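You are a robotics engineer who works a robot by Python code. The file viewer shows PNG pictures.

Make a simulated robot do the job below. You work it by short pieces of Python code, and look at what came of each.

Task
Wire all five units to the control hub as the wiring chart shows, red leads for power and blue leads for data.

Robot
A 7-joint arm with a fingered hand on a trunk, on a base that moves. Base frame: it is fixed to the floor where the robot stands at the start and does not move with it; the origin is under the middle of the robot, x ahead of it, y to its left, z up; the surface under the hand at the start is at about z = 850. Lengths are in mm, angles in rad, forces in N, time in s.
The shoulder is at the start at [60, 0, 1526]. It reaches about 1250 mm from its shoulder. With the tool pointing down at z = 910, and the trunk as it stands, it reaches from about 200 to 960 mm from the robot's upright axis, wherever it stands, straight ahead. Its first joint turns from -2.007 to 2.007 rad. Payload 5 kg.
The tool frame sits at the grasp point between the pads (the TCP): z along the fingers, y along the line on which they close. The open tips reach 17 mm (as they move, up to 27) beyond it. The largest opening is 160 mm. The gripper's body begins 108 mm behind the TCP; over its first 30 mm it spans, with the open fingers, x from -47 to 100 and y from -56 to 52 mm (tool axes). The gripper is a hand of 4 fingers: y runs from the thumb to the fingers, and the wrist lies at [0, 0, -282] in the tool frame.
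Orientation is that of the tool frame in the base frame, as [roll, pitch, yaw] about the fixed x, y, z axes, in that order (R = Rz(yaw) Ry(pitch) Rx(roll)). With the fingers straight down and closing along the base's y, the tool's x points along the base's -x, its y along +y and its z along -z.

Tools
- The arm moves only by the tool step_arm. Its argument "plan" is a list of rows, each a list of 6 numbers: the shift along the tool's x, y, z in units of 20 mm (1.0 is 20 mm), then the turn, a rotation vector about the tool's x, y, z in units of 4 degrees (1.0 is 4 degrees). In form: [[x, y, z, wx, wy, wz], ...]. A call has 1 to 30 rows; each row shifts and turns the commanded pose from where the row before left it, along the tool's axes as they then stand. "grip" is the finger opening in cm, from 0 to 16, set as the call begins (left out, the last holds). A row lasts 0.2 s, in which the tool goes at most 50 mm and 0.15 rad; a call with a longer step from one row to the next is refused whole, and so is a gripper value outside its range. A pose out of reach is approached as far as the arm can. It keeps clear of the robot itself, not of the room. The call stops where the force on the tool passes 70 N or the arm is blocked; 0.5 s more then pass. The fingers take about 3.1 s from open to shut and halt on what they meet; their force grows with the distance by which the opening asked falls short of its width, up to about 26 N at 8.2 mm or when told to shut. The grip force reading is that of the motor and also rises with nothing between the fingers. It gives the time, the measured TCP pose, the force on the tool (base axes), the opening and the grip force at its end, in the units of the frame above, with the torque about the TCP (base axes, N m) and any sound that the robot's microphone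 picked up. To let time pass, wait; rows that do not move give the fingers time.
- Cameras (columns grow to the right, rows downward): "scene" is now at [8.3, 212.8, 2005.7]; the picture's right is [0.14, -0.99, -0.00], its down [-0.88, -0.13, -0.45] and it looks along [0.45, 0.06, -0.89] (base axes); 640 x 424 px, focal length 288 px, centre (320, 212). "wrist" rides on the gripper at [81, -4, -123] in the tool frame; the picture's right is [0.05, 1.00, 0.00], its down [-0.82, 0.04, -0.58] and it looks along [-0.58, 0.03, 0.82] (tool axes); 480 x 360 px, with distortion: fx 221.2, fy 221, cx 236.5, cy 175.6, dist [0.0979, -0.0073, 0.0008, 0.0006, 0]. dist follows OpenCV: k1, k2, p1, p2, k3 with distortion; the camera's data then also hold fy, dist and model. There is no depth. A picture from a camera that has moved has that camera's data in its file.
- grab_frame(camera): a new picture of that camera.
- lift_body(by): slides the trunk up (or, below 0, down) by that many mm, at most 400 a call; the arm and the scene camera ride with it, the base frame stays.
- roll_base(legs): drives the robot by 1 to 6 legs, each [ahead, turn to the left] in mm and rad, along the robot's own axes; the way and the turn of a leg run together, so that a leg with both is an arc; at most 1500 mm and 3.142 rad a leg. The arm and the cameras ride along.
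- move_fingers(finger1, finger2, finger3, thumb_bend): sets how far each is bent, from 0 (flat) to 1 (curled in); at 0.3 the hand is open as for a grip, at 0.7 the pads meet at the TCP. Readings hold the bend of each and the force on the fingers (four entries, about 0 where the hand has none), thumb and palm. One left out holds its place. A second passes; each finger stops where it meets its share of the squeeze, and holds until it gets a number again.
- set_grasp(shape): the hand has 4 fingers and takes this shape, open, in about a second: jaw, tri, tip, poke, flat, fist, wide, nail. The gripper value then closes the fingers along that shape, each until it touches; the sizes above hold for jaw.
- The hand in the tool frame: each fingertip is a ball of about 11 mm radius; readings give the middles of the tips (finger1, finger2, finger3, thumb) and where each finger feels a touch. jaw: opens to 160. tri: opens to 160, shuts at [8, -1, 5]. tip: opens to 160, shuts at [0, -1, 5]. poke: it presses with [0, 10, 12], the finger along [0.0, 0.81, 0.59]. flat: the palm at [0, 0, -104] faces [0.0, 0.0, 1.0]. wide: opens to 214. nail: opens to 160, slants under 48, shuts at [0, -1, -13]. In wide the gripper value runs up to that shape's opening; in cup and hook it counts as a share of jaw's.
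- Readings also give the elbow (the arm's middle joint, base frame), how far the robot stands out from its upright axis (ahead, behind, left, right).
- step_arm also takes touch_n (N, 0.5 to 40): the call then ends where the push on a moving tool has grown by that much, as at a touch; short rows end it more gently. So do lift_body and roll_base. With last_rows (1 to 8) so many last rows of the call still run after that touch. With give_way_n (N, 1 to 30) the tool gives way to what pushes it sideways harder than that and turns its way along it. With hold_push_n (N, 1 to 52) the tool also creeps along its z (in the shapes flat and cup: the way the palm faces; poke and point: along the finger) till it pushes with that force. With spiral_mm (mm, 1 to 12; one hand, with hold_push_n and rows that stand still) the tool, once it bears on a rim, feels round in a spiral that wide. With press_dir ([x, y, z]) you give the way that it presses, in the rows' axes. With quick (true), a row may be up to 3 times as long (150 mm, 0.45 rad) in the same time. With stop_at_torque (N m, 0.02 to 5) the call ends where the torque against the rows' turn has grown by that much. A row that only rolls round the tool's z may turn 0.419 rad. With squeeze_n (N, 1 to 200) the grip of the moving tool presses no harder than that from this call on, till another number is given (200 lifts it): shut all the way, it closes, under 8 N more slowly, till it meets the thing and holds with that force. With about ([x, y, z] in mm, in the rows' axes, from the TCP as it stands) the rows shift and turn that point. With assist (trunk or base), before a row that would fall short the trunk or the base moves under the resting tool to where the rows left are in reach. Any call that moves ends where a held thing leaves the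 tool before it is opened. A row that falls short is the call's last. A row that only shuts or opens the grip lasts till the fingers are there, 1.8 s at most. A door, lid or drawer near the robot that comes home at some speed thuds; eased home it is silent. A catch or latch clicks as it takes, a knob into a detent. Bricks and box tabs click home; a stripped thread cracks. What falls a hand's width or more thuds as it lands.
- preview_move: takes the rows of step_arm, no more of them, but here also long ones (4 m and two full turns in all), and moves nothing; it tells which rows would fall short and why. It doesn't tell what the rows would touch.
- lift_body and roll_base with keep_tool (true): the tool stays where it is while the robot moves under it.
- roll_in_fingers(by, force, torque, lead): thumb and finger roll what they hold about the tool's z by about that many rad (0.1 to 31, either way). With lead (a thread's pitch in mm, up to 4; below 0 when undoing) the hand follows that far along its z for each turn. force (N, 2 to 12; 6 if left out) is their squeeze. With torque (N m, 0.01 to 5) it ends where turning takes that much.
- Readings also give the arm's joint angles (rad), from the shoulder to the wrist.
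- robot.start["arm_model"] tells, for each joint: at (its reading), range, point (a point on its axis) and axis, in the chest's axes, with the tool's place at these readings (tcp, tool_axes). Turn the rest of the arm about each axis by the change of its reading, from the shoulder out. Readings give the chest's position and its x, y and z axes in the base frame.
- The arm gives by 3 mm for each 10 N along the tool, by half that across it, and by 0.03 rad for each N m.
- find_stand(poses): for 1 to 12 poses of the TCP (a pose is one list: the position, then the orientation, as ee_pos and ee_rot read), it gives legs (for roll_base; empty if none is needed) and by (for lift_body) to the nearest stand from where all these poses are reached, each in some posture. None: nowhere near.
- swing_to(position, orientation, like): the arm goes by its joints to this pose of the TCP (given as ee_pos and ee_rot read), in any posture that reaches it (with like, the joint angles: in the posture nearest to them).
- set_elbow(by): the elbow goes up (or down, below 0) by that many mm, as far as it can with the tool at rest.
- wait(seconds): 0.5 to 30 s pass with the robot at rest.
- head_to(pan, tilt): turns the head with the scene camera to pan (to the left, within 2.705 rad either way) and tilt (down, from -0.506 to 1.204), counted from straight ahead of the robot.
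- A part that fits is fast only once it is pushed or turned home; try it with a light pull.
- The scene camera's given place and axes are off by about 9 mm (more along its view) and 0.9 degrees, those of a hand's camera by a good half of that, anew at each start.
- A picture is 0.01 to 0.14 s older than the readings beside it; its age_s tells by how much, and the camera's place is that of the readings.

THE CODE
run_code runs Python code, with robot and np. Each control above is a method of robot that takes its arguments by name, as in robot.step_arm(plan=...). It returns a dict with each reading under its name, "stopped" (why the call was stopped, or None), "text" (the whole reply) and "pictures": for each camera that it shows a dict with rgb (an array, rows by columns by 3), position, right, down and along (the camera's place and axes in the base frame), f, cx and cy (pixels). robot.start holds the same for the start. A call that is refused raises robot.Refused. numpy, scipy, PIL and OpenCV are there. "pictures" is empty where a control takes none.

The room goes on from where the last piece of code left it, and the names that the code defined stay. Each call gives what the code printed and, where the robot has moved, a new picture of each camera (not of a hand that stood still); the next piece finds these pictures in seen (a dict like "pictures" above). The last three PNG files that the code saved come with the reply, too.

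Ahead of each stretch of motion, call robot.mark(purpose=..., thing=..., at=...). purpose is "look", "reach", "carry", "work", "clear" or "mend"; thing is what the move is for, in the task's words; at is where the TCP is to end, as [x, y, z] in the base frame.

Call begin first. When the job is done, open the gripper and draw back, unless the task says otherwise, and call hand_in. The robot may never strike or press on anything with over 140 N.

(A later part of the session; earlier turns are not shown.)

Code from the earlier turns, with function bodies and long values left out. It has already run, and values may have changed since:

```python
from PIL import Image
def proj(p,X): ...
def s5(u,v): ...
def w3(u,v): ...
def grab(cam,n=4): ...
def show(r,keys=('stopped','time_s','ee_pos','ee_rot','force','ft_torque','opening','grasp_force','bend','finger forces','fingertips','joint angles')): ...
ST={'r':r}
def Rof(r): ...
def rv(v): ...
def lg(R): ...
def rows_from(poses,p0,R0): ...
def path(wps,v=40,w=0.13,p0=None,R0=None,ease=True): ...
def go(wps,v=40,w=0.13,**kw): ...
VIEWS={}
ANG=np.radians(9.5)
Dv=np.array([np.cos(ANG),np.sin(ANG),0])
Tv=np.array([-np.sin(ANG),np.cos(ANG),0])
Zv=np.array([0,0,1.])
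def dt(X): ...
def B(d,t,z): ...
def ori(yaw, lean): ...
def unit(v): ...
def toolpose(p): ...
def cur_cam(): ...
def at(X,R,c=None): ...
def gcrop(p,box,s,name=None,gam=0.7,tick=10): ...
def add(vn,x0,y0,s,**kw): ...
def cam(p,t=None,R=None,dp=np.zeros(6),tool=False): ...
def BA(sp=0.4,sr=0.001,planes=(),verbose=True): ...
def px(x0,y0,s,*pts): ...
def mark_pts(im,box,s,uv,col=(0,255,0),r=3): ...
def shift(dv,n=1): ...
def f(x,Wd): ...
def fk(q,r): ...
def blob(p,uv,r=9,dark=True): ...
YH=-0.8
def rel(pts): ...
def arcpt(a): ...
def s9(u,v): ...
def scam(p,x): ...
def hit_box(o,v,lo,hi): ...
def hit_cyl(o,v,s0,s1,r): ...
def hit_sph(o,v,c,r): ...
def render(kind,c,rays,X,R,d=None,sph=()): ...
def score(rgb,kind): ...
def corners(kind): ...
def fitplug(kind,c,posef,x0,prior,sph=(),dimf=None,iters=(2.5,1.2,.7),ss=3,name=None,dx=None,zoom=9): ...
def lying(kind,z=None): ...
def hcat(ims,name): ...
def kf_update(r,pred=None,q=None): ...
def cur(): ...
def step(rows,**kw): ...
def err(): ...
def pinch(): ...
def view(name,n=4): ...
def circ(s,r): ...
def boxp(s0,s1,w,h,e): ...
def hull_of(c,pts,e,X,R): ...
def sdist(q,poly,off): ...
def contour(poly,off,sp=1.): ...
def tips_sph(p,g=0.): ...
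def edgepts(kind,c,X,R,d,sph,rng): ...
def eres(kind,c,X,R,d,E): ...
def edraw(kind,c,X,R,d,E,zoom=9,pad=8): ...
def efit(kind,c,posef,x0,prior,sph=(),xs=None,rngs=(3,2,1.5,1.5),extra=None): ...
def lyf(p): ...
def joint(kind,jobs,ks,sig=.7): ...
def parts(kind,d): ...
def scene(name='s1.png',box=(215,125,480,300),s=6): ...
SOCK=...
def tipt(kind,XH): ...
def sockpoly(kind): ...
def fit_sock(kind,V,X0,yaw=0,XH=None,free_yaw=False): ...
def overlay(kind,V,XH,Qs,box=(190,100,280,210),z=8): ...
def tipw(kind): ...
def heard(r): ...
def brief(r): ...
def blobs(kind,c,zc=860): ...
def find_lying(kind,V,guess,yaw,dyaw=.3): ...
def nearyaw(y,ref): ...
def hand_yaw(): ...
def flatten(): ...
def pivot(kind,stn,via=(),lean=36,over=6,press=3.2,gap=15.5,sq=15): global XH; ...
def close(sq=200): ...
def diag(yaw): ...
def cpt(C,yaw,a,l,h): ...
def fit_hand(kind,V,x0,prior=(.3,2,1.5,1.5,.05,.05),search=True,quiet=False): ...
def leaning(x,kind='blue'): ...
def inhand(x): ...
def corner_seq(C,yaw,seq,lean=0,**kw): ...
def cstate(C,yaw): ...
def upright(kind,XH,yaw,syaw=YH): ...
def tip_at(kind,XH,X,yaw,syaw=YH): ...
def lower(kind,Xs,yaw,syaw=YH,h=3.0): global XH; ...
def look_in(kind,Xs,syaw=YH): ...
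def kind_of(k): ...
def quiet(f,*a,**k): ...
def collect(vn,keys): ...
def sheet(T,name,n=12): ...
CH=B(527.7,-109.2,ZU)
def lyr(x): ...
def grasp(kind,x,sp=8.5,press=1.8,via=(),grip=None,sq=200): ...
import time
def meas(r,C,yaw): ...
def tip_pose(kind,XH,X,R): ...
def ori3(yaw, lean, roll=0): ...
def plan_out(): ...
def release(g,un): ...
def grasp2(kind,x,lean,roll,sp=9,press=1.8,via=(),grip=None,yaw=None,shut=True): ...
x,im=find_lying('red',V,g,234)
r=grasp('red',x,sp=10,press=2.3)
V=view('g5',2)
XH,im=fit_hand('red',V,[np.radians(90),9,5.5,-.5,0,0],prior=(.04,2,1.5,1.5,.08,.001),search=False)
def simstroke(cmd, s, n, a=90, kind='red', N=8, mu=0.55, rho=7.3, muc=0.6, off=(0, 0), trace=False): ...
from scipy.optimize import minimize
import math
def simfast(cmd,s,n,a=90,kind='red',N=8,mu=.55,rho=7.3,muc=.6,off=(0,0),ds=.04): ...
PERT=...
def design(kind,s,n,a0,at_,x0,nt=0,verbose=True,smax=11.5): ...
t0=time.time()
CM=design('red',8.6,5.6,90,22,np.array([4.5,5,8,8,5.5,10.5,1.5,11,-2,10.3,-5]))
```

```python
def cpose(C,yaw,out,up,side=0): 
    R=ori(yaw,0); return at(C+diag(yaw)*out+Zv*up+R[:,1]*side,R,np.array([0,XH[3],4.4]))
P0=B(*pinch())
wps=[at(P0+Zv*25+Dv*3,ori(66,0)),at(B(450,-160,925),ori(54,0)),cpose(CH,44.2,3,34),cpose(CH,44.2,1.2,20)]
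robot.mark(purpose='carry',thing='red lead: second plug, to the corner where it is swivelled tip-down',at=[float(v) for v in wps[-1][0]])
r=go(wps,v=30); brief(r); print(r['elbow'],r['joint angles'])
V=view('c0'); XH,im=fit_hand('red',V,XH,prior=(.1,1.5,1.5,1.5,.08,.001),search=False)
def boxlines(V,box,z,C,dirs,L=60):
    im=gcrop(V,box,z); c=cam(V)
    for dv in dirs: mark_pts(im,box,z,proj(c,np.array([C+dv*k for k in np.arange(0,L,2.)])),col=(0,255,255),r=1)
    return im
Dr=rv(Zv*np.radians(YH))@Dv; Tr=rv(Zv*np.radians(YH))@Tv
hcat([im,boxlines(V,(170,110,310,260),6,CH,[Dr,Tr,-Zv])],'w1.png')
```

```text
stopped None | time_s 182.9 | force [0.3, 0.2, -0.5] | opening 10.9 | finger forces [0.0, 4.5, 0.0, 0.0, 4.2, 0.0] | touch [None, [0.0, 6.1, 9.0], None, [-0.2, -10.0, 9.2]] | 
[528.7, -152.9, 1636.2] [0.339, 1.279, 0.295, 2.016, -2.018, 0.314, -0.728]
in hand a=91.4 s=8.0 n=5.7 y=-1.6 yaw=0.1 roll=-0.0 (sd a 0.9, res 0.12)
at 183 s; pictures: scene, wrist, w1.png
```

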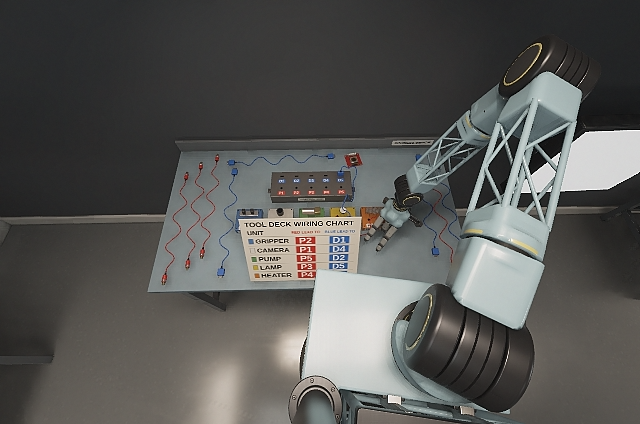

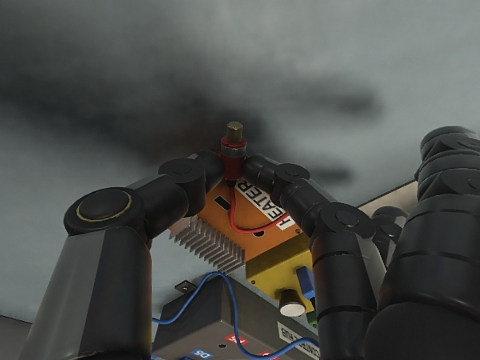

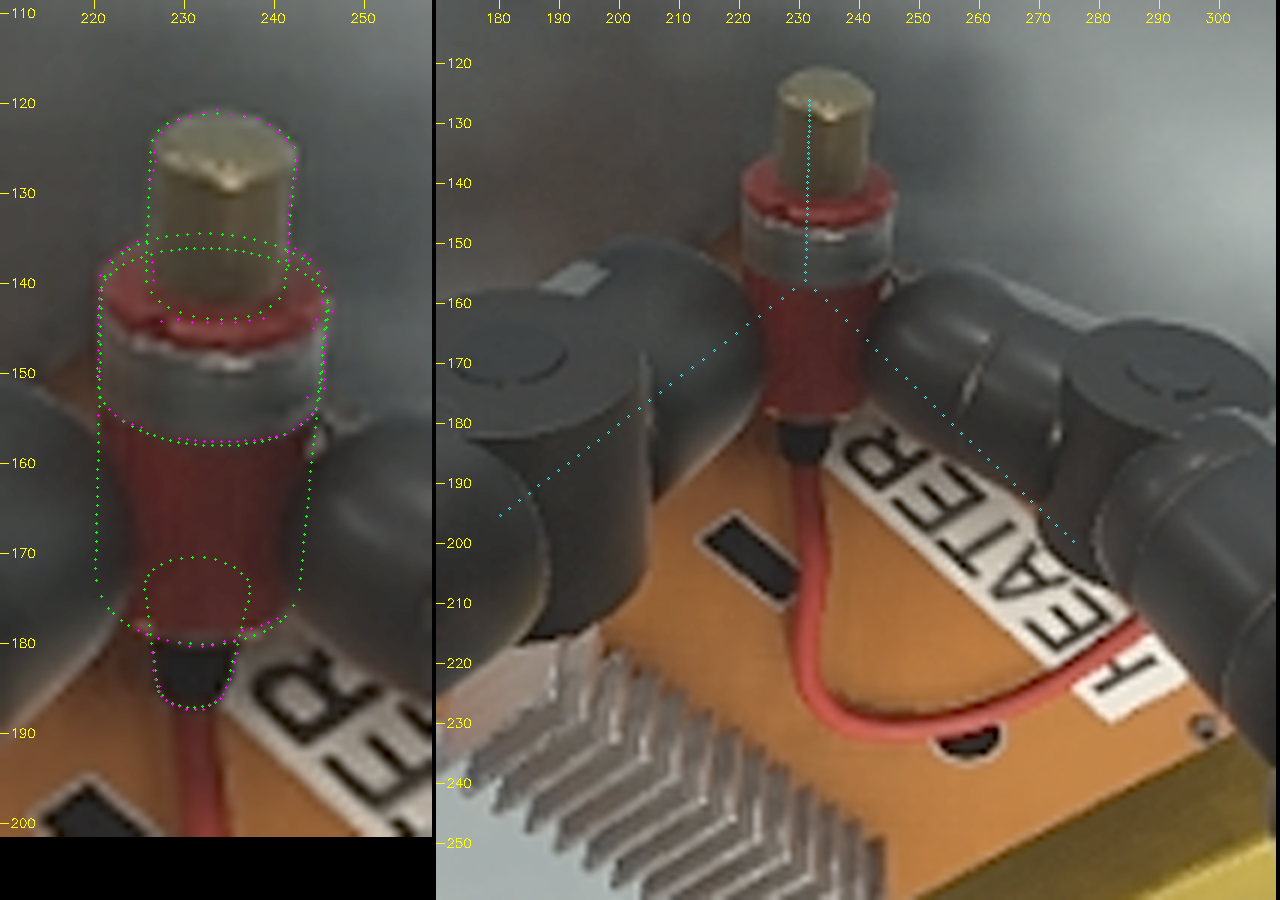

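```python
Xh,_,Q=fit_sock('blue',V,SOCK['HD'],YH,XH); dC=(Xh-SOCK['HD'])*.7; print('corner shift out/side',dC@diag(44.2),dC@ori(44.2,0)[:,1])
C1=CH+dC
CM=design('red',XH[1],XH[2],np.degrees(XH[0]),22,np.r_[CM[0,0],CM[1:].ravel()])
```

```text
socket [565.03 -79.28 887.  ] off map [ 0.71 -0.06] yaw -0.8 grow -0.11 n 68 score 6.5
corner shift out/side -0.3270656414552279 -0.3808191579626787
[[1.0, 15.0], [10.2, 5.2], [10.5, 3.0], [10.1, 0.7], [9.3, -1.7], [8.7, -4.3]] 1.6
   {} [17.7 10.  -0.1  9.2  5.7  4.5]
   {'off': (0.8, 0.8)} [21.7  9.   0.7  9.8  5.7  3.2]
   {'off': (-0.8, -0.8)} [15.7 11.1 -0.9 10.1  5.7  5.3]
   {'off': (0.8, -0.8)} [13.5 10.4  0.9  9.2  5.7  4.4]
   {'muc': 0.35} [20.5  9.5 -0.3  9.4  5.7  3.4]
   {'muc': 1} [15.6 10.4  0.1  9.2  5.8  5.3]
   {'rho': 6.3} [11.   9.5  0.5  9.2  5.7  4.8]
   {'rho': 8} [22.2 10.4 -0.6  9.3  5.7  4.4]
   {'mu': 0.45} [15.9 10.1 -0.1  8.7  5.7  4.5]
   {'N': 11} [18.6  9.7  0.5 13.2  5.7  4.3]
   {'N': 6} [17.7 10.3 -0.4  7.6  5.7  4.5]
at 183 s; pictures: none, as the robot has not moved
```

```python
robot.mark(purpose='work',thing='red plug (swivel it tip-down in the pinch)',at=[float(v) for v in cpose(C1,44.2,8.7,-4.3)[0]])
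p,R=cur(); seq=[(1,15),(3,11.8),(5.4,9.4),(7.8,7.2),(10.2,5.2)]
r=step(rows_from([cpose(C1,44.2,*q) for q in seq],p,R),squeeze_n=8); brief(r); meas(r,C1,44.2); W=ST['want']
pr=simfast(seq,XH[1],XH[2],np.degrees(XH[0])); print('model',pr.round(1))
V=view('c1',2); XH1,im=fit_hand('red',V,[np.radians(pr[0]),pr[1],pr[2],XH[3],0,0],prior=(.2,1.5,2,1.5,.08,.001)); hcat([im,gcrop(V,(205,105,265,205),8)],'w1.png')
```

```text
stopped None | time_s 184.4 | force [0.5, -1.9, 6.3] | opening 11.0 | finger forces [0.0, 7.3, 0.0, 0.0, 8.9, 0.0] | touch [None, [-1.8, 5.3, 7.5], None, [-1.3, -10.9, 5.6]] | 
measured P out 10.4 up 7.5 side 0.1
model [54.5  9.5  3.8  9.4  5.7  5.4]
in hand a=60.7 s=8.5 n=2.7 y=-2.1 yaw=-2.1 roll=0.0 (sd a 1.2, res 0.16)
at 184 s; pictures: scene, wrist, w1.png
```

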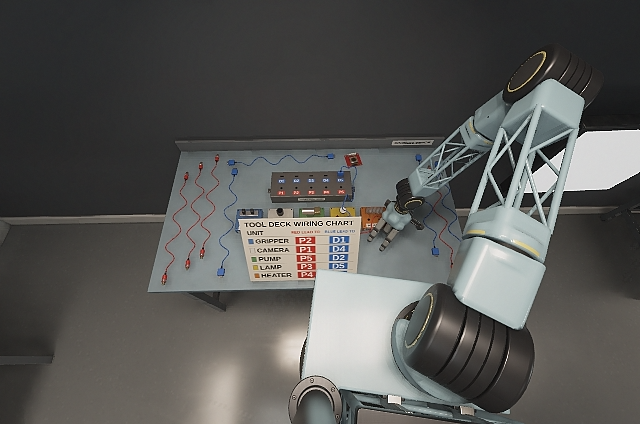

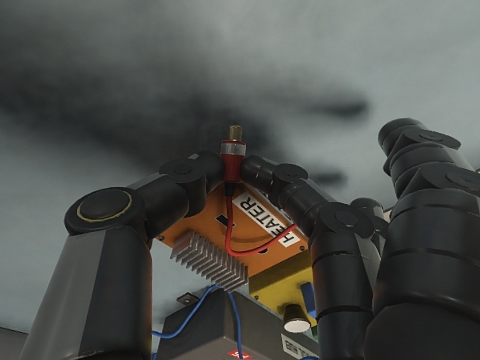

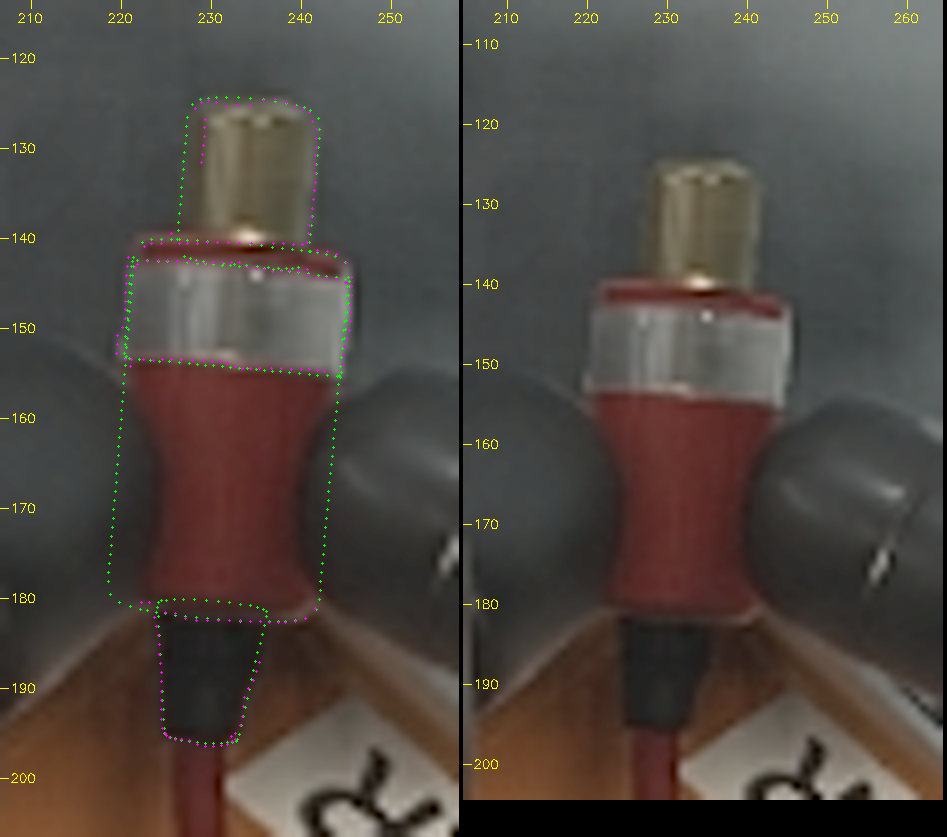

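```python
rest=[(10.7,3),(10.5,.7),(9.9,-1.6),(9.3,-3.8)]
for kw in({'muc':.33,'rho':8},{'muc':.3,'rho':8.5,'N':7},{'muc':.25,'rho':8}): print(simfast(seq,XH[1],XH[2],np.degrees(XH[0]),**kw).round(1),simfast(seq+rest,XH[1],XH[2],np.degrees(XH[0]),**kw).round(1))
r=step(rows_from([cpose(C1,44.2,*q,side=-.3) for q in rest],*W)); brief(r); meas(r,C1,44.2); W=ST['want']
V=view('c2',2); XH1,im=fit_hand('red',V,[.45,9.5,-.3,XH1[3],0,0],prior=(.2,1.5,2,1.5,.08,.001)); hcat([im,gcrop(V,(205,105,265,205),8)],'w1.png')
```

```text
[61.9  9.1  3.5  9.7  5.7  3.6] [27.3 10.  -0.3  9.8  5.7  3.3]
[63.7  9.2  3.1  9.   5.7  3.1] [31.5 10.1 -1.1  9.   5.7  2.8]
[63.5  8.9  3.4  9.9  5.7  3. ] [29.   9.6 -0.5 10.   5.7  2.6]
stopped None | time_s 185.7 | force [-2.4, -4.8, 1.5] | opening 8.4 | finger forces [0.0, 6.2, 0.0, 0.0, 7.2, 0.1] | touch [None, [-0.7, 5.6, 6.7], None, [-1.9, -11.1, 4.9]] | 
measured P out 12.7 up -5.3 side 0.8
in hand a=21.2 s=8.1 n=-1.1 y=-2.0 yaw=0.1 roll=-0.0 (sd a 1.5, res 0.14)
at 186 s; pictures: scene, wrist, w1.png
```

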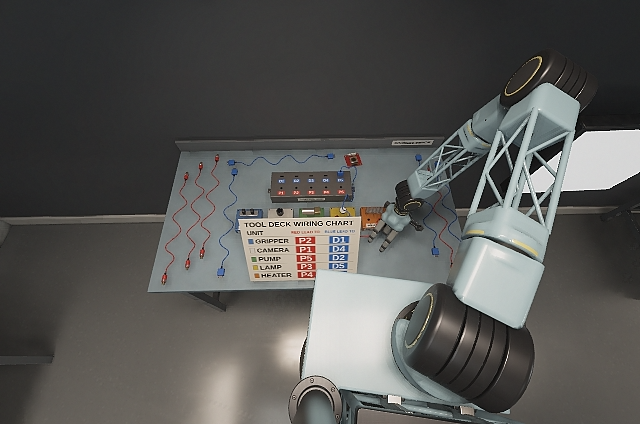

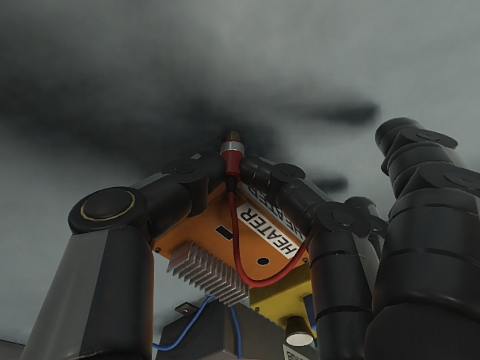

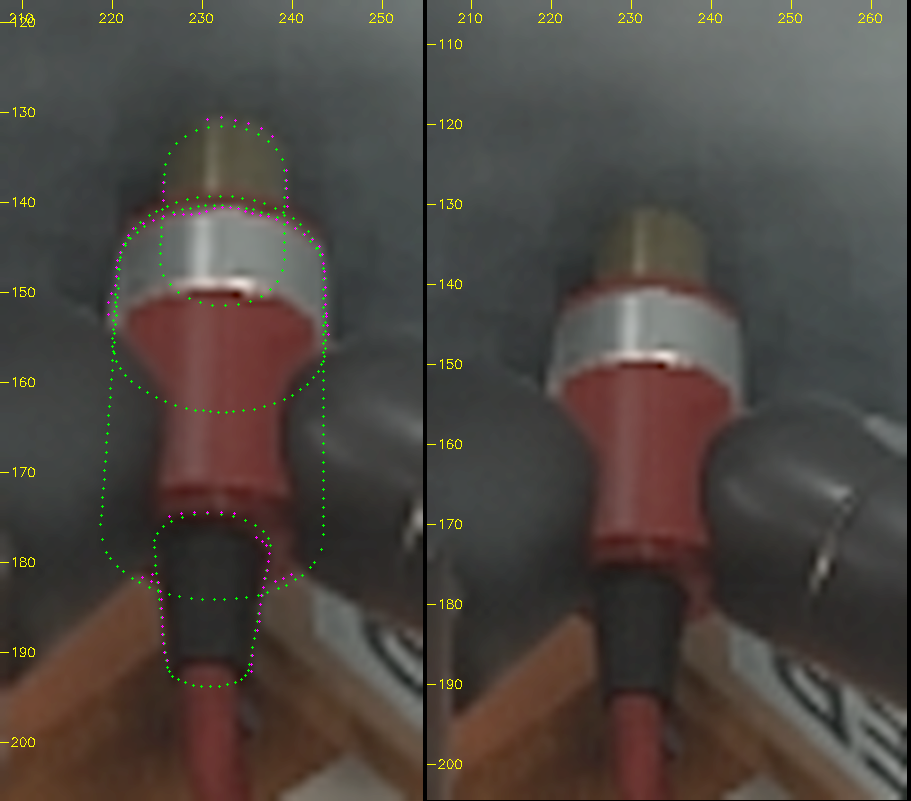

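```python
print(r['fingertips'],r['bend'],r['grasp_force'])
for k in('c0','c1','c2','c3','c4','g5','h','in'):
    if k in VIEWS: t=VIEWS[k]['tips']; print(k,t[1],t[3],round(np.linalg.norm(t[1]-t[3]),1),VIEWS[k]['opening'])
V=view('c2',6); ims=[]
for x0 in([.37,8.1,-1.1,-2,0,0],[.37,5.2,3,-2,0,0]):
    X1,im=fit_hand('red',V,x0,prior=(.2,4,4,1.5,.08,.001),search=False); ims.append(im)
hcat(ims+[gcrop(V,(205,120,260,200),11,gam=.5)],'w1.png')
```

```text
[[30.2, 94.7, 3.8], [-0.5, 11.6, 5.1], [-30.1, 95.7, 4.3], [-0.1, -17.3, 3.2]] [0.27, 0.7, 0.26, 0.67] 8.0
c0 [ 0.  14.   5.9] [ -0.6 -18.6   3.6] 32.7 10.9
c1 [ 0.5 12.7  4.9] [ -0.6 -18.6   3.6] 31.3 11.0
c2 [-0.5 11.6  5.1] [ -0.1 -17.3   3.2] 29.0 8.4
c3 [-0.2 16.3  6.6] [ -0.3 -18.    3.5] 34.4 11.1
c4 [-0.2 16.3  6.6] [ -0.3 -18.    3.5] 34.4 11.1
g5 [-0.5 12.8  4.8] [ -0.1 -19.    3.1] 31.8 12.6
h [-0.5 14.   6.1] [  0.4 -16.    2.5] 30.2 9.8
in [-0.5 14.   6.1] [  0.4 -16.6   1.9] 30.9 9.7
in hand a=23.7 s=7.2 n=0.4 y=-1.9 yaw=0.2 roll=-0.0 (sd a 1.8, res 0.15)
in hand a=24.7 s=6.7 n=1.2 y=-1.9 yaw=0.2 roll=-0.0 (sd a 1.9, res 0.14)
at 186 s; pictures: w1.png
```

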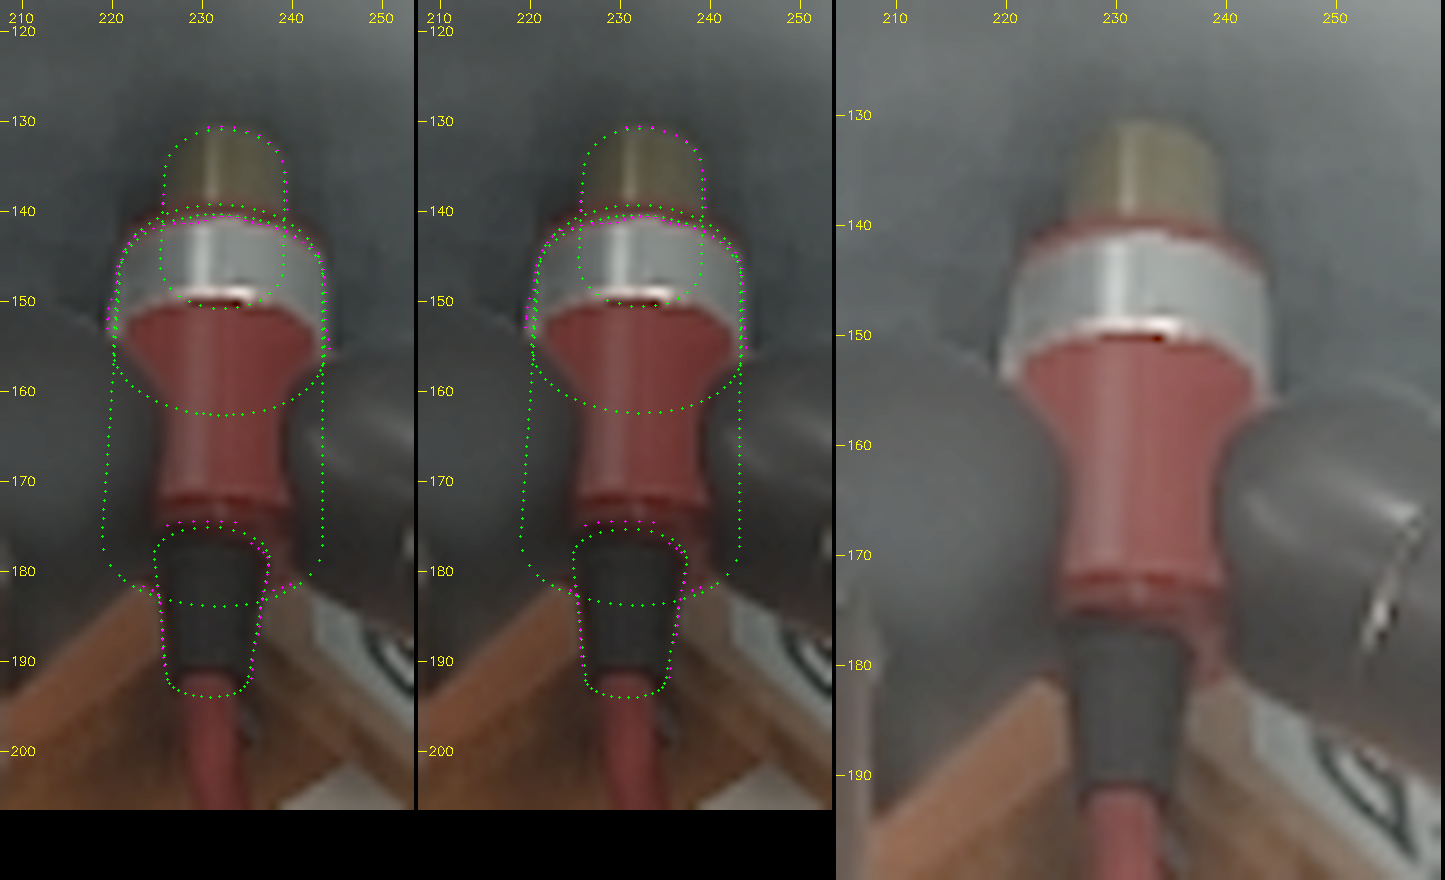

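```python
XH=X1.copy(); XH[0]=np.radians(27); P0=B(*pinch()); o=diag(44.2); S=SOCK['P3']; print(dt(S))
wps=[at(P0+o*9+Zv*14,ori(44.2,0)),at(P0+o*6+Zv*70,ori(48,2)),at(B(610,-70,1060),ori(68,10)),at(B(680,90,1085),ori(88,20)),at(B(712,205,1020),ori(98,26)),tip_at('red',XH,S+Zv*24,100)]
rows,poses=path(wps,v=36); print(len(rows),robot.preview_move(plan=rows)['text'][:60])
robot.mark(purpose='carry',thing='red lead from the LAMP: second plug to hub socket P3',at=[float(v) for v in wps[-1][0]])
r=go(wps,v=36,squeeze_n=200); brief(r); print(r['fingertips'],r['joint angles'],r['elbow'])
V=view('h'); XH,im=fit_hand('red',V,XH,prior=(.15,2,2,1.5,.08,.001)); Xs,_,Q=fit_sock('red',V,S,0,XH); hcat([im,overlay('red',V,XH,Q,(190,70,280,210),6)],'w1.png')
```

```text
[719.2  213.15 910.3 ]
18 every row is in reach
fingertips at the last pose, as now be
stopped None | time_s 190.1 | force [-0.5, -0.3, -1.5] | opening 5.6 | finger forces [0.0, 20.3, 0.1, 0.0, 19.8, 0.0] | touch [None, [-0.6, 6.9, 5.3], None, [-1.7, -8.9, 4.6]] | 
[[30.2, 94.3, 4.9], [-0.5, 11.6, 5.1], [-29.1, 94.2, 5.1], [0.3, -15.0, 2.9]] [-0.264, 1.265, 0.052, 1.525, -2.271, -0.565, -0.852] [531.1, 133.2, 1637.0]
in hand a=28.9 s=6.8 n=2.7 y=-0.9 yaw=3.0 roll=-0.0 (sd a 1.1, res 0.13)
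socket [718.45 214.14 910.3 ] off map [-0.75  0.99] yaw -0.0 grow -0.26 n 56 score 6.1
at 190 s; pictures: scene, wrist, w1.png
```

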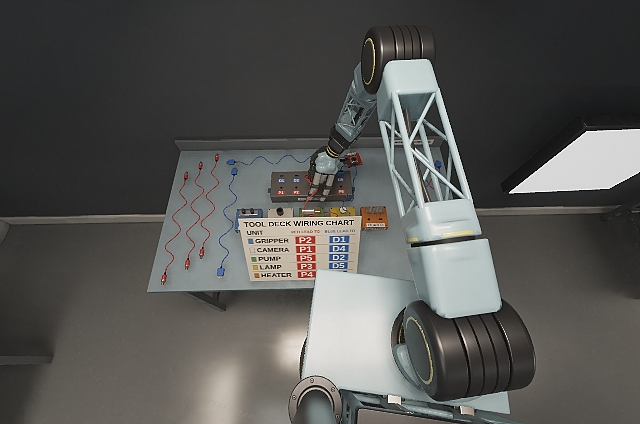

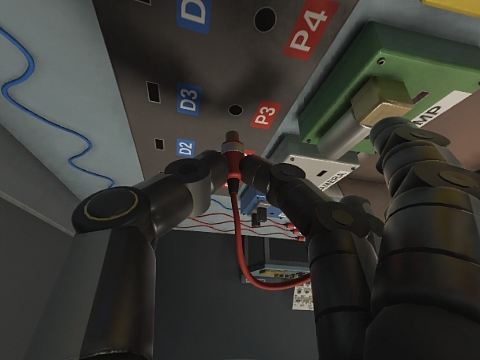

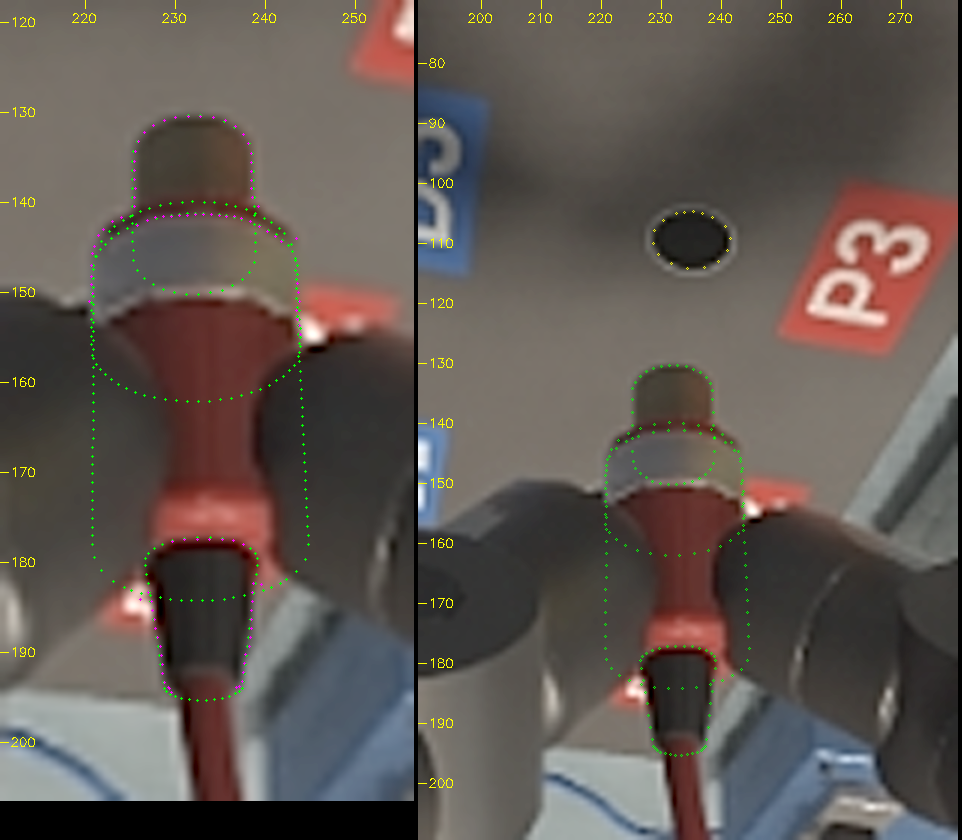

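```python
def enter(kind,Xs,yaw,syaw=YH,h=4.5,tn=3.5,refit=True):
    global XH
    r=go([tip_at(kind,XH,Xs+Zv*h,yaw,syaw)],v=12)
    if r['stopped']: return r,Xs
    V=view('in0'); XH2,im=fit_hand(kind,V,XH,prior=(.05,.7,.7,1.,.05,.05 if kind=='blue' else .001),search=False); XH=XH2
    if refit:
        X2,_,Q=fit_sock(kind,V,Xs,syaw,XH); dX=X2-Xs
        if np.linalg.norm(dX)<2.5: Xs=Xs+.75*dX
    else: Q=None
    im0=overlay(kind,V,XH,Q,(200,100,270,200),7)
    p,R=cur(); d0=Xs+Zv*2-(p+R@tipt(kind,XH)[0]); print('correction',dt(d0))
    r=step(rel([d0,d0-Zv*2.2,d0-Zv*4.4,d0-Zv*6.6]),touch_n=tn); brief(r)
    V=view('in'); XH2,im=fit_hand(kind,V,XH,prior=(.08,.7,.7,1.,.05,.05 if kind=='blue' else .001),search=False); p,R=cur(); print('tip-socket',dt(p+R@tipt(kind,XH2)[0]-Xs))
    Q=contour(*hull_of(cam(V),sockpoly(kind),0,Xs,rv(Zv*(ANG+np.radians(syaw)))),1.)[0]
    hcat([im0,overlay(kind,V,XH2,Q,(205,105,265,175),10),gcrop(V,(205,105,265,175),10,gam=.55)],'w1.png'); return r,Xs
robot.mark(purpose='work',thing='red plug into hub socket P3',at=[float(v) for v in tip_at('red',XH,Xs-Zv*10,100)[0]])
r,Xs=enter('red',Xs,100)
```

```text
in hand a=29.4 s=6.6 n=3.0 y=-1.1 yaw=3.0 roll=0.0 (sd a 1.0, res 0.12)
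socket [717.68 214.1  910.3 ] off map [-0.77 -0.04] yaw -0.8 grow -0.16 n 28 score 4.2
correction [-0.52 -0.34 -1.37]
stopped stopped in row 4: the force on the tool changed by as much as was asked; the commanded pose now lies on the row's line, as far along as the tool got | time_s 193.2 | force [-0.5, -0.2, -1.7] | opening 5.3 | finger forces [0.1, 18.2, 0.0, 0.0, 17.5, 0.1] | touch [None, [-1.2, 6.7, 5.9], None, [-0.8, -9.6, 5.3]] | 
in hand a=30.1 s=6.5 n=3.2 y=-1.0 yaw=3.1 roll=0.0 (sd a 1.4, res 0.15)
tip-socket [ 1.3  -1.96 -2.43]
at 193 s; pictures: scene, wrist, w1.png
```

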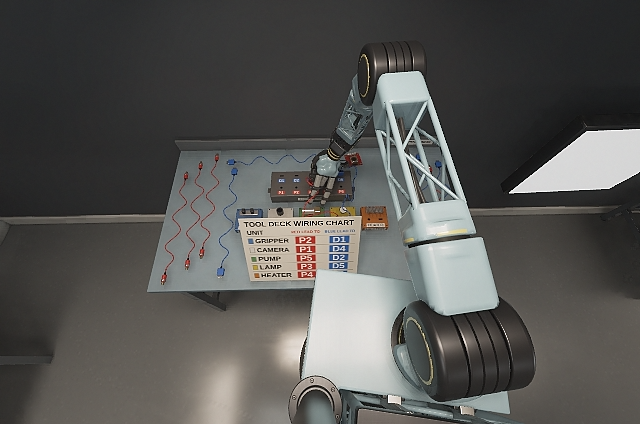

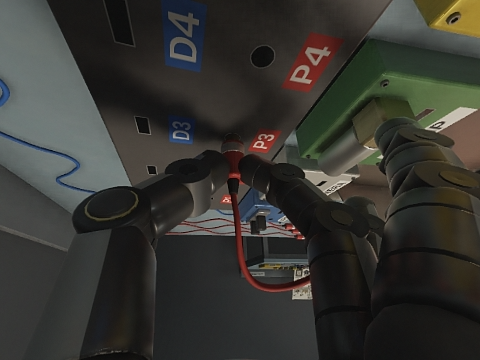

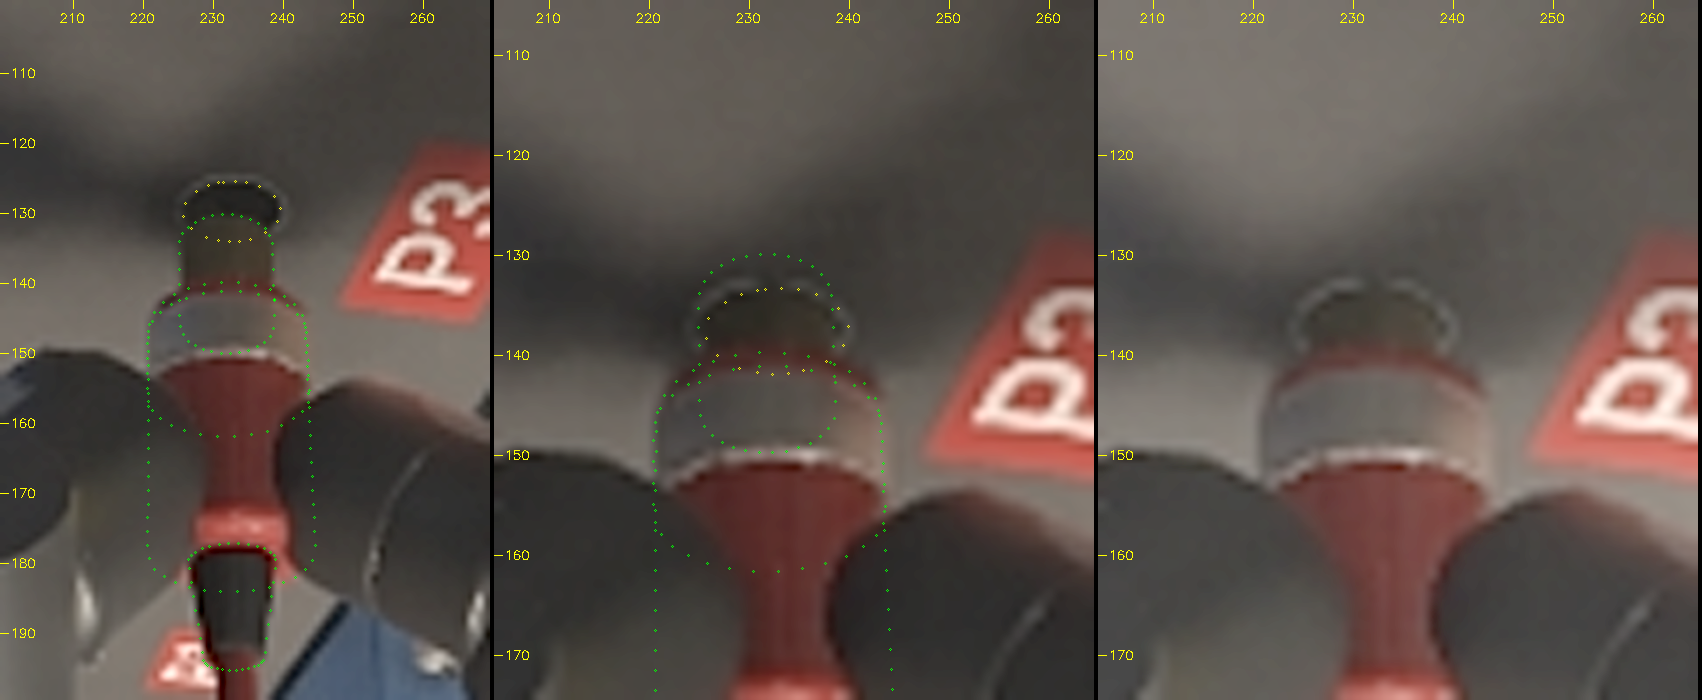

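```python
def push(dz=13,tn=17,side=np.zeros(3)):
    r=step(shift(-Zv*dz+side,5)+[[0]*6],touch_n=tn); brief(r)
    V=view('in'); gcrop(V,(195,115,275,205),8,'w1.png',gam=.55); return r
r=push(12.5,side=Tv*.5)
```

```text
stopped None | time_s 194.6 | force [0.3, -0.9, 9.4] | opening 5.8 | finger forces [0.0, 24.0, 0.1, 0.0, 24.1, 0.0] | touch [None, [-0.9, 7.3, 5.5], None, [-0.2, -8.3, 3.7]] | 
['heard: snap']
at 195 s; pictures: scene, wrist, w1.png
```

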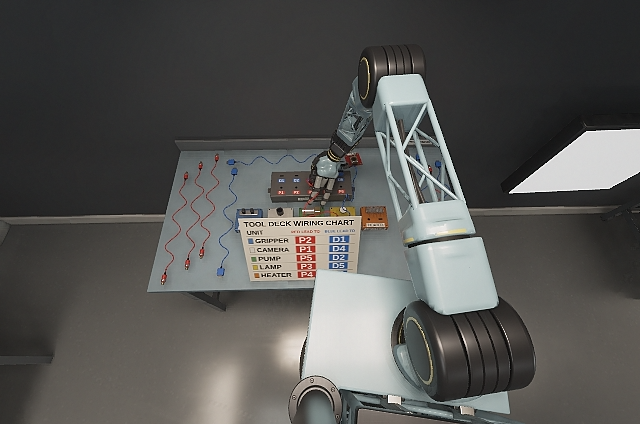

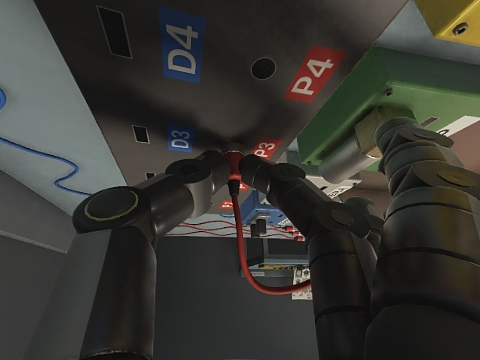

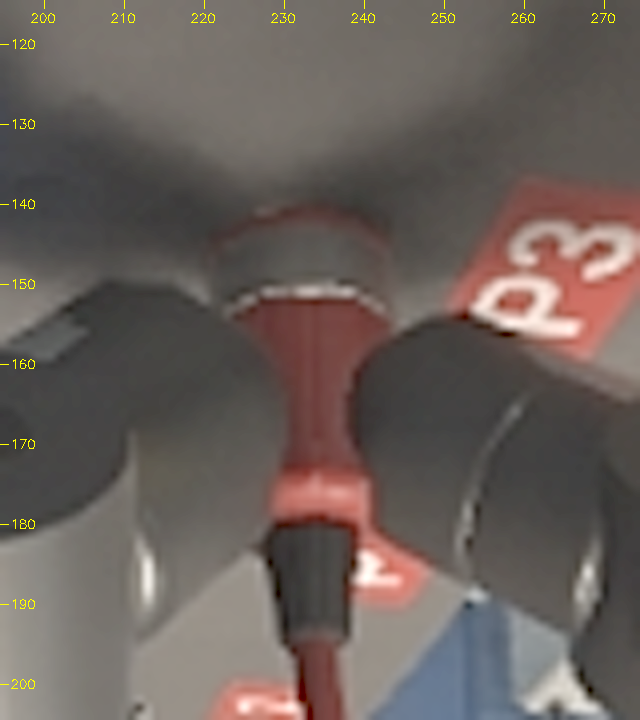

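```python
def leave(thing,g,wps_f,nxt,nclear=5,un=2.8,v=38,grip=None):
    P0=B(*pinch()); p,R=cur(); first=at(P0+Zv*(un+16)-R[:,2]*26,R)
    robot.mark(purpose='clear',thing=thing,at=[float(x) for x in first[0]])
    r=release(g,Zv*un)
    if max(r['finger forces'])>2.5: print('still touching'); return r
    wps=[first]+wps_f; rows,poses=path(wps,v=v)
    r=step(rows[:nclear],touch_n=10) if False else step(rows[:nclear]); 
    if r['stopped'] or max(r['finger forces'])>2.5: brief(r); return r
    robot.mark(purpose='reach',thing=nxt,at=[float(x) for x in wps[-1][0]]); rows=rows[nclear:]; kw={} if grip is None else {'grip':grip}
    while rows:
        r=step(rows[:30],**kw); rows=rows[30:]; kw={}
        if r['stopped']: break
    brief(r); print(r['joint angles'],r['elbow'],pinch()); return r
wps=[at(B(700,110,1070),ori(88,16)),at(B(600,-130,1050),ori(48,4)),at(B(460,-285,975),ori(8,0)),at(B(428,-297,915),ori(0,0))]
print(robot.preview_move(plan=path(wps)[0])['text'][:80])
r=leave('red plug in hub socket P3',2.5,wps,'blue lead for the HEATER: first plug',grip=3.4)
V=view('n'); s=scene(); x,im=find_lying('blue',V,np.array([421,-297]),180); Image.fromarray(im).save('w1.png')
```

```text
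every row is in reach
fingertips at the last pose, as now bent (base frame): [[4
stopped None | time_s 196.2 | force [0.1, -0.2, 0.5] | mean force [0.04, -0.53, 1.75] | opening 27.7 | finger forces [0.1, 0.1, 0.0, 0.1, 0.1, 0.0] | 
stopped None | time_s 201.9 | force [1.0, -0.6, -0.3] | opening 34.6 | finger forces [0.0, 0.0, 0.0, 0.0, 0.1, 0.0] | 
[0.209, 1.255, -0.281, 2.054, -1.063, -0.309, -0.991] [536.7, -114.3, 1645.8] [ 427.88 -295.5   912.1 ]
lying blue rear d=437.3 t=-297.2 heading 177.9 dz -0.2 rms 0.08 res 0.10
at 202 s; pictures: scene, wrist, s1.png, w1.png
```

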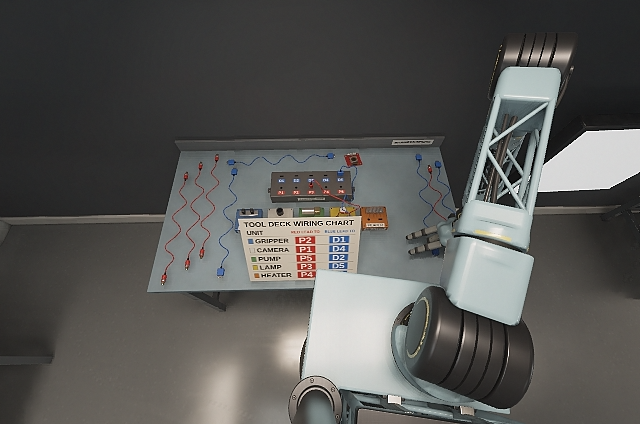

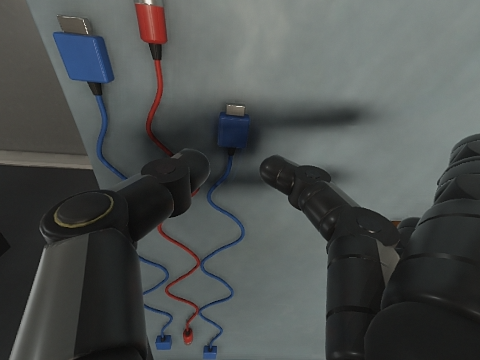

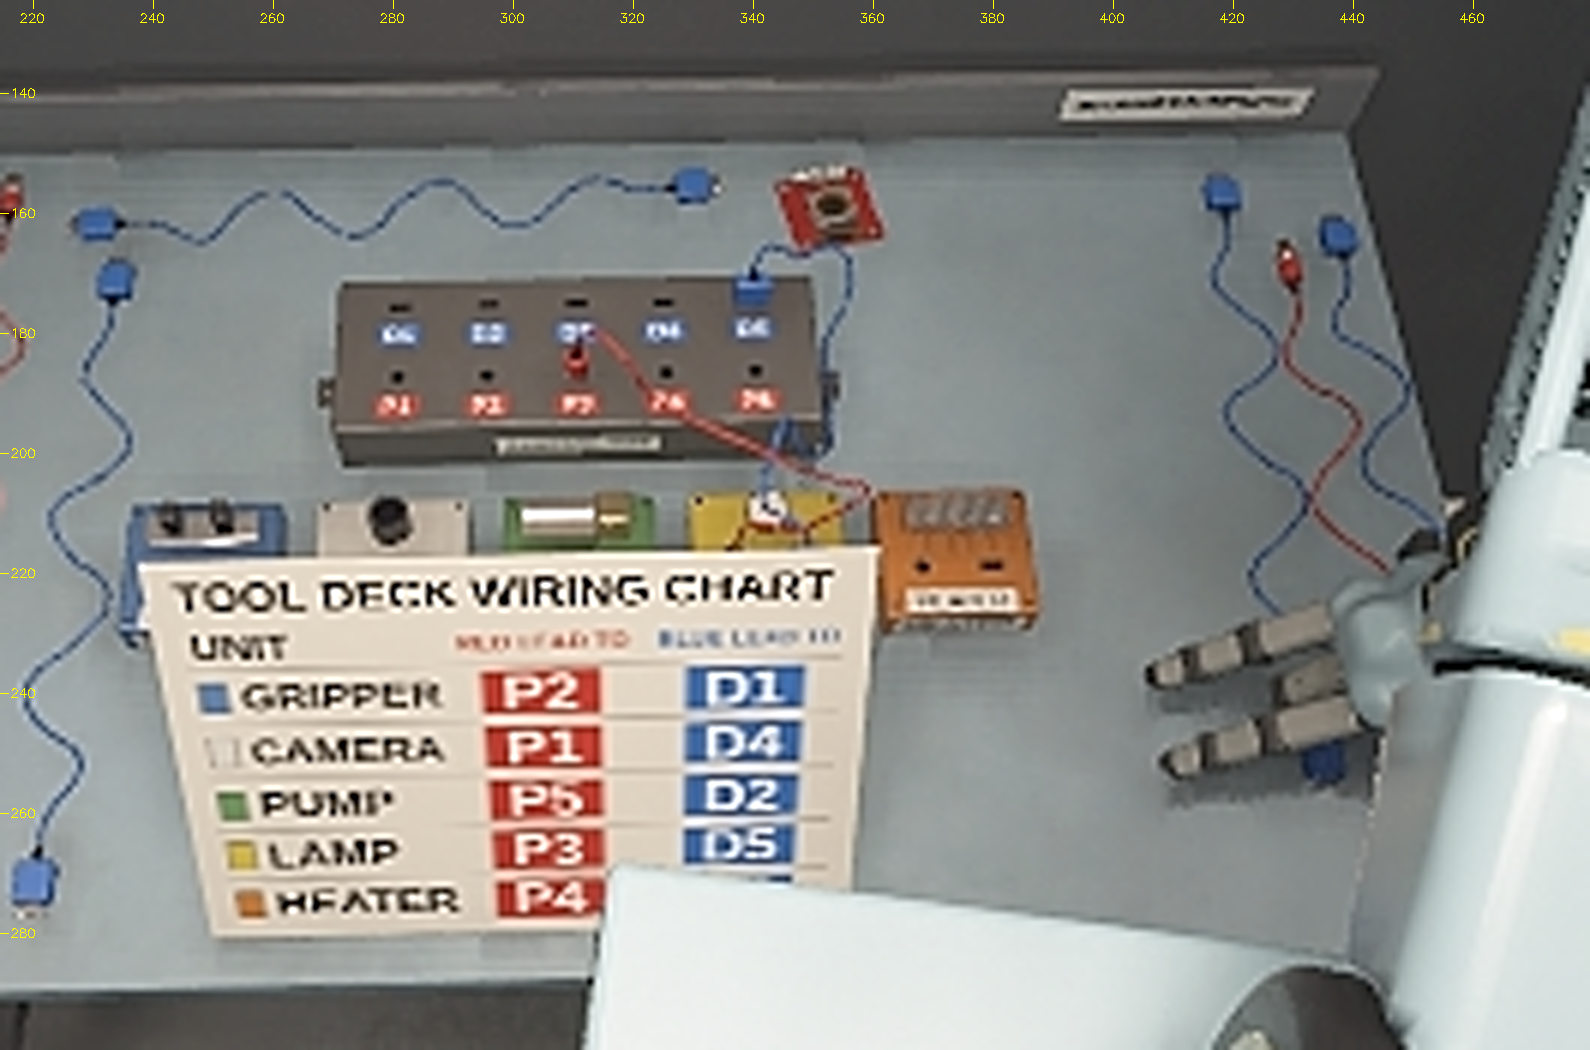

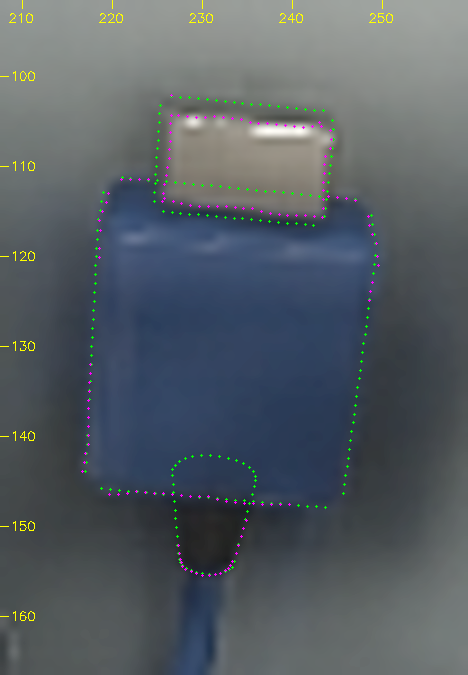

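```python
def pick(kind,x,thing,sp=10,press=2.3):
    global XH
    robot.mark(purpose='reach',thing=thing,at=[float(v) for v in at(B(x[0]+sp*np.cos(x[2]),x[1]+sp*np.sin(x[2]),863),ori(np.degrees(x[2])+180,0))[0]])
    r=grasp(kind,x,sp=sp,press=press)
    V=view('g',2); XH,im=fit_hand(kind,V,[np.radians(90),sp-1.2,5.5 if kind=='red' else 7,-1,0,0],prior=(.04,2,1.2,1.5,.08,.001 if kind=='red' else .05),search=False); Image.fromarray(im).save('w1.png'); return r
def to_corner(kind,C,yaw,via,thing,v=30):
    global XH
    P0=B(*pinch()); R0=cur()[1]
    wps=[at(P0+Zv*22,R0)]+list(via)+[cpose(C,yaw,3,34),cpose(C,yaw,1.2,20)]
    robot.mark(purpose='carry',thing=thing+', to the corner where it is swivelled tip-down',at=[float(v) for v in wps[-1][0]])
    r=go(wps,v=v); brief(r); print(r['elbow'],r['joint angles'])
    V=view('c0'); XH,im=fit_hand(kind,V,XH,prior=(.1,1.5,1.5,1.5,.08,.001 if kind=='red' else .05),search=False); Image.fromarray(im).save('w1.png'); return r,V
r=pick('blue',x,'blue lead for the HEATER: first plug')
if r['opening']>17 and XH[2]<8: r,V=to_corner('blue',CH,44.2,[at(B(480,-200,925),ori(24,0))],'blue plug')
```

```text
bench at [ 427.33 -298.33  864.46] [None, None, None, [-0.8, -32.7, 19.3]] True
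stopped None | time_s 205.7 | force [-0.1, -3.4, 7.1] | mean force [0.57, -1.35, 7.63] | opening 22.6 | finger forces [0.0, 7.9, 0.0, 0.0, 14.7, 0.1] | touch [None, [0.2, 12.1, 6.5], None, [-0.9, -19.9, 11.7]] | 
[-0.5, 20.3, 6.6] [0.7, -24.0, 4.1]
in hand a=88.1 s=8.7 n=6.3 y=-0.6 yaw=-0.4 roll=0.0 (sd a 0.9, res 0.15)
stopped None | time_s 208.2 | force [-0.2, 0.3, 0.6] | opening 22.8 | finger forces [0.1, 23.4, 0.1, 0.0, 23.2, 0.0] | touch [None, [0.1, 13.9, 5.8], None, [0.2, -12.4, 5.3]] | 
[538.5, 100.2, 1638.4] [-0.232, 1.267, -0.274, 2.018, -1.112, -0.291, -1.267]
in hand a=91.5 s=9.5 n=5.4 y=-0.2 yaw=-0.3 roll=-0.3 (sd a 0.9, res 0.17)
at 208 s; pictures: scene, wrist, w1.png
```

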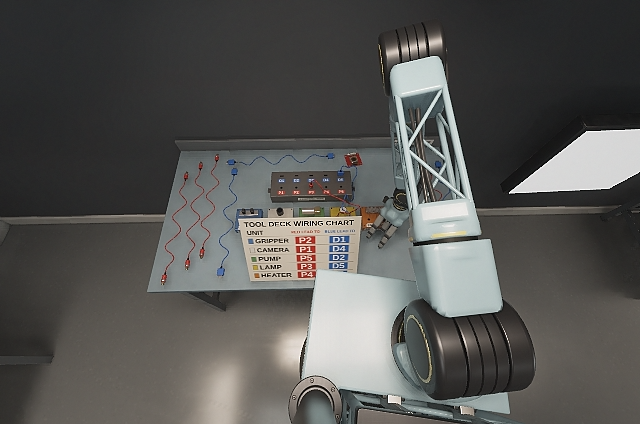

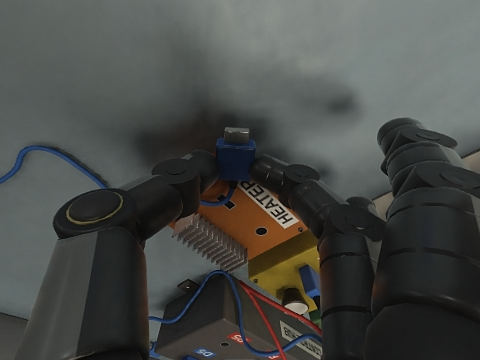

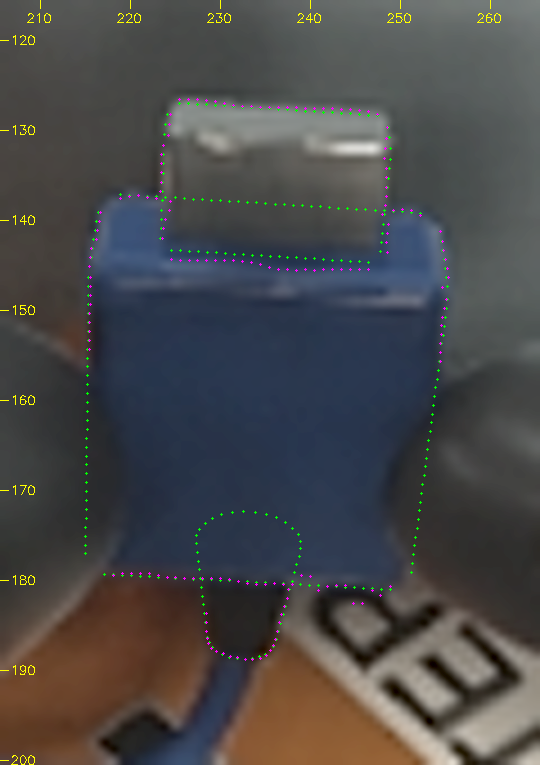

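```python
PERT=[{'muc':.33,'rho':7.8},{'off':(.8,.8),'muc':.33,'rho':7.8},{'off':(-.8,-.8),'muc':.33,'rho':7.8},{'off':(.8,-.8),'muc':.33,'rho':7.8},{'muc':.25,'rho':7.8},{'muc':.5},{'rho':6.5,'muc':.33},{'rho':8.5,'muc':.33},{'N':11,'muc':.33,'rho':7.8},{'N':6,'muc':.33,'rho':7.8}]
CMb=design('blue',XH[1],XH[2],np.degrees(XH[0]),8,np.array([2,9,4.5,9.5,2,9,-.5,8.2,-3,7,-6]),nt=0,smax=12)
```

```text
[[4.4, 12.5], [10.4, 4.9], [11.3, 1.1], [10.9, -3.0], [9.2, -6.4], [5.6, -9.4]] 33.4
   {'muc': 0.33, 'rho': 7.8} [15.7 11.6 -2.1  5.8  5.4  1.8]
   {'off': (0.8, 0.8), 'muc': 0.33, 'rho': 7.8} [19.  10.8 -1.7  5.8  5.4  1.1]
   {'off': (-0.8, -0.8), 'muc': 0.33, 'rho': 7.8} [13.6 12.1 -2.8  6.4  5.4  1.8]
   {'off': (0.8, -0.8), 'muc': 0.33, 'rho': 7.8} [15.4 11.5 -1.6  5.8  5.4  0.7]
   {'muc': 0.25, 'rho': 7.8} [16.7 11.2 -2.3  6.   5.4  1.2]
   {'muc': 0.5} [10.4 12.1 -1.3  5.5  5.4  2.7]
   {'rho': 6.5, 'muc': 0.33} [ 6.4 11.2 -0.7  5.4  5.4  1.8]
   {'rho': 8.5, 'muc': 0.33} [20.5 11.7 -2.9  6.1  5.4  1.7]
   {'N': 11, 'muc': 0.33, 'rho': 7.8} [17.2 11.5 -1.9  7.7  5.4  1.9]
   {'N': 6, 'muc': 0.33, 'rho': 7.8} [14.9 11.6 -2.3  4.5  5.4  1.7]
at 208 s; pictures: none, as the robot has not moved
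```

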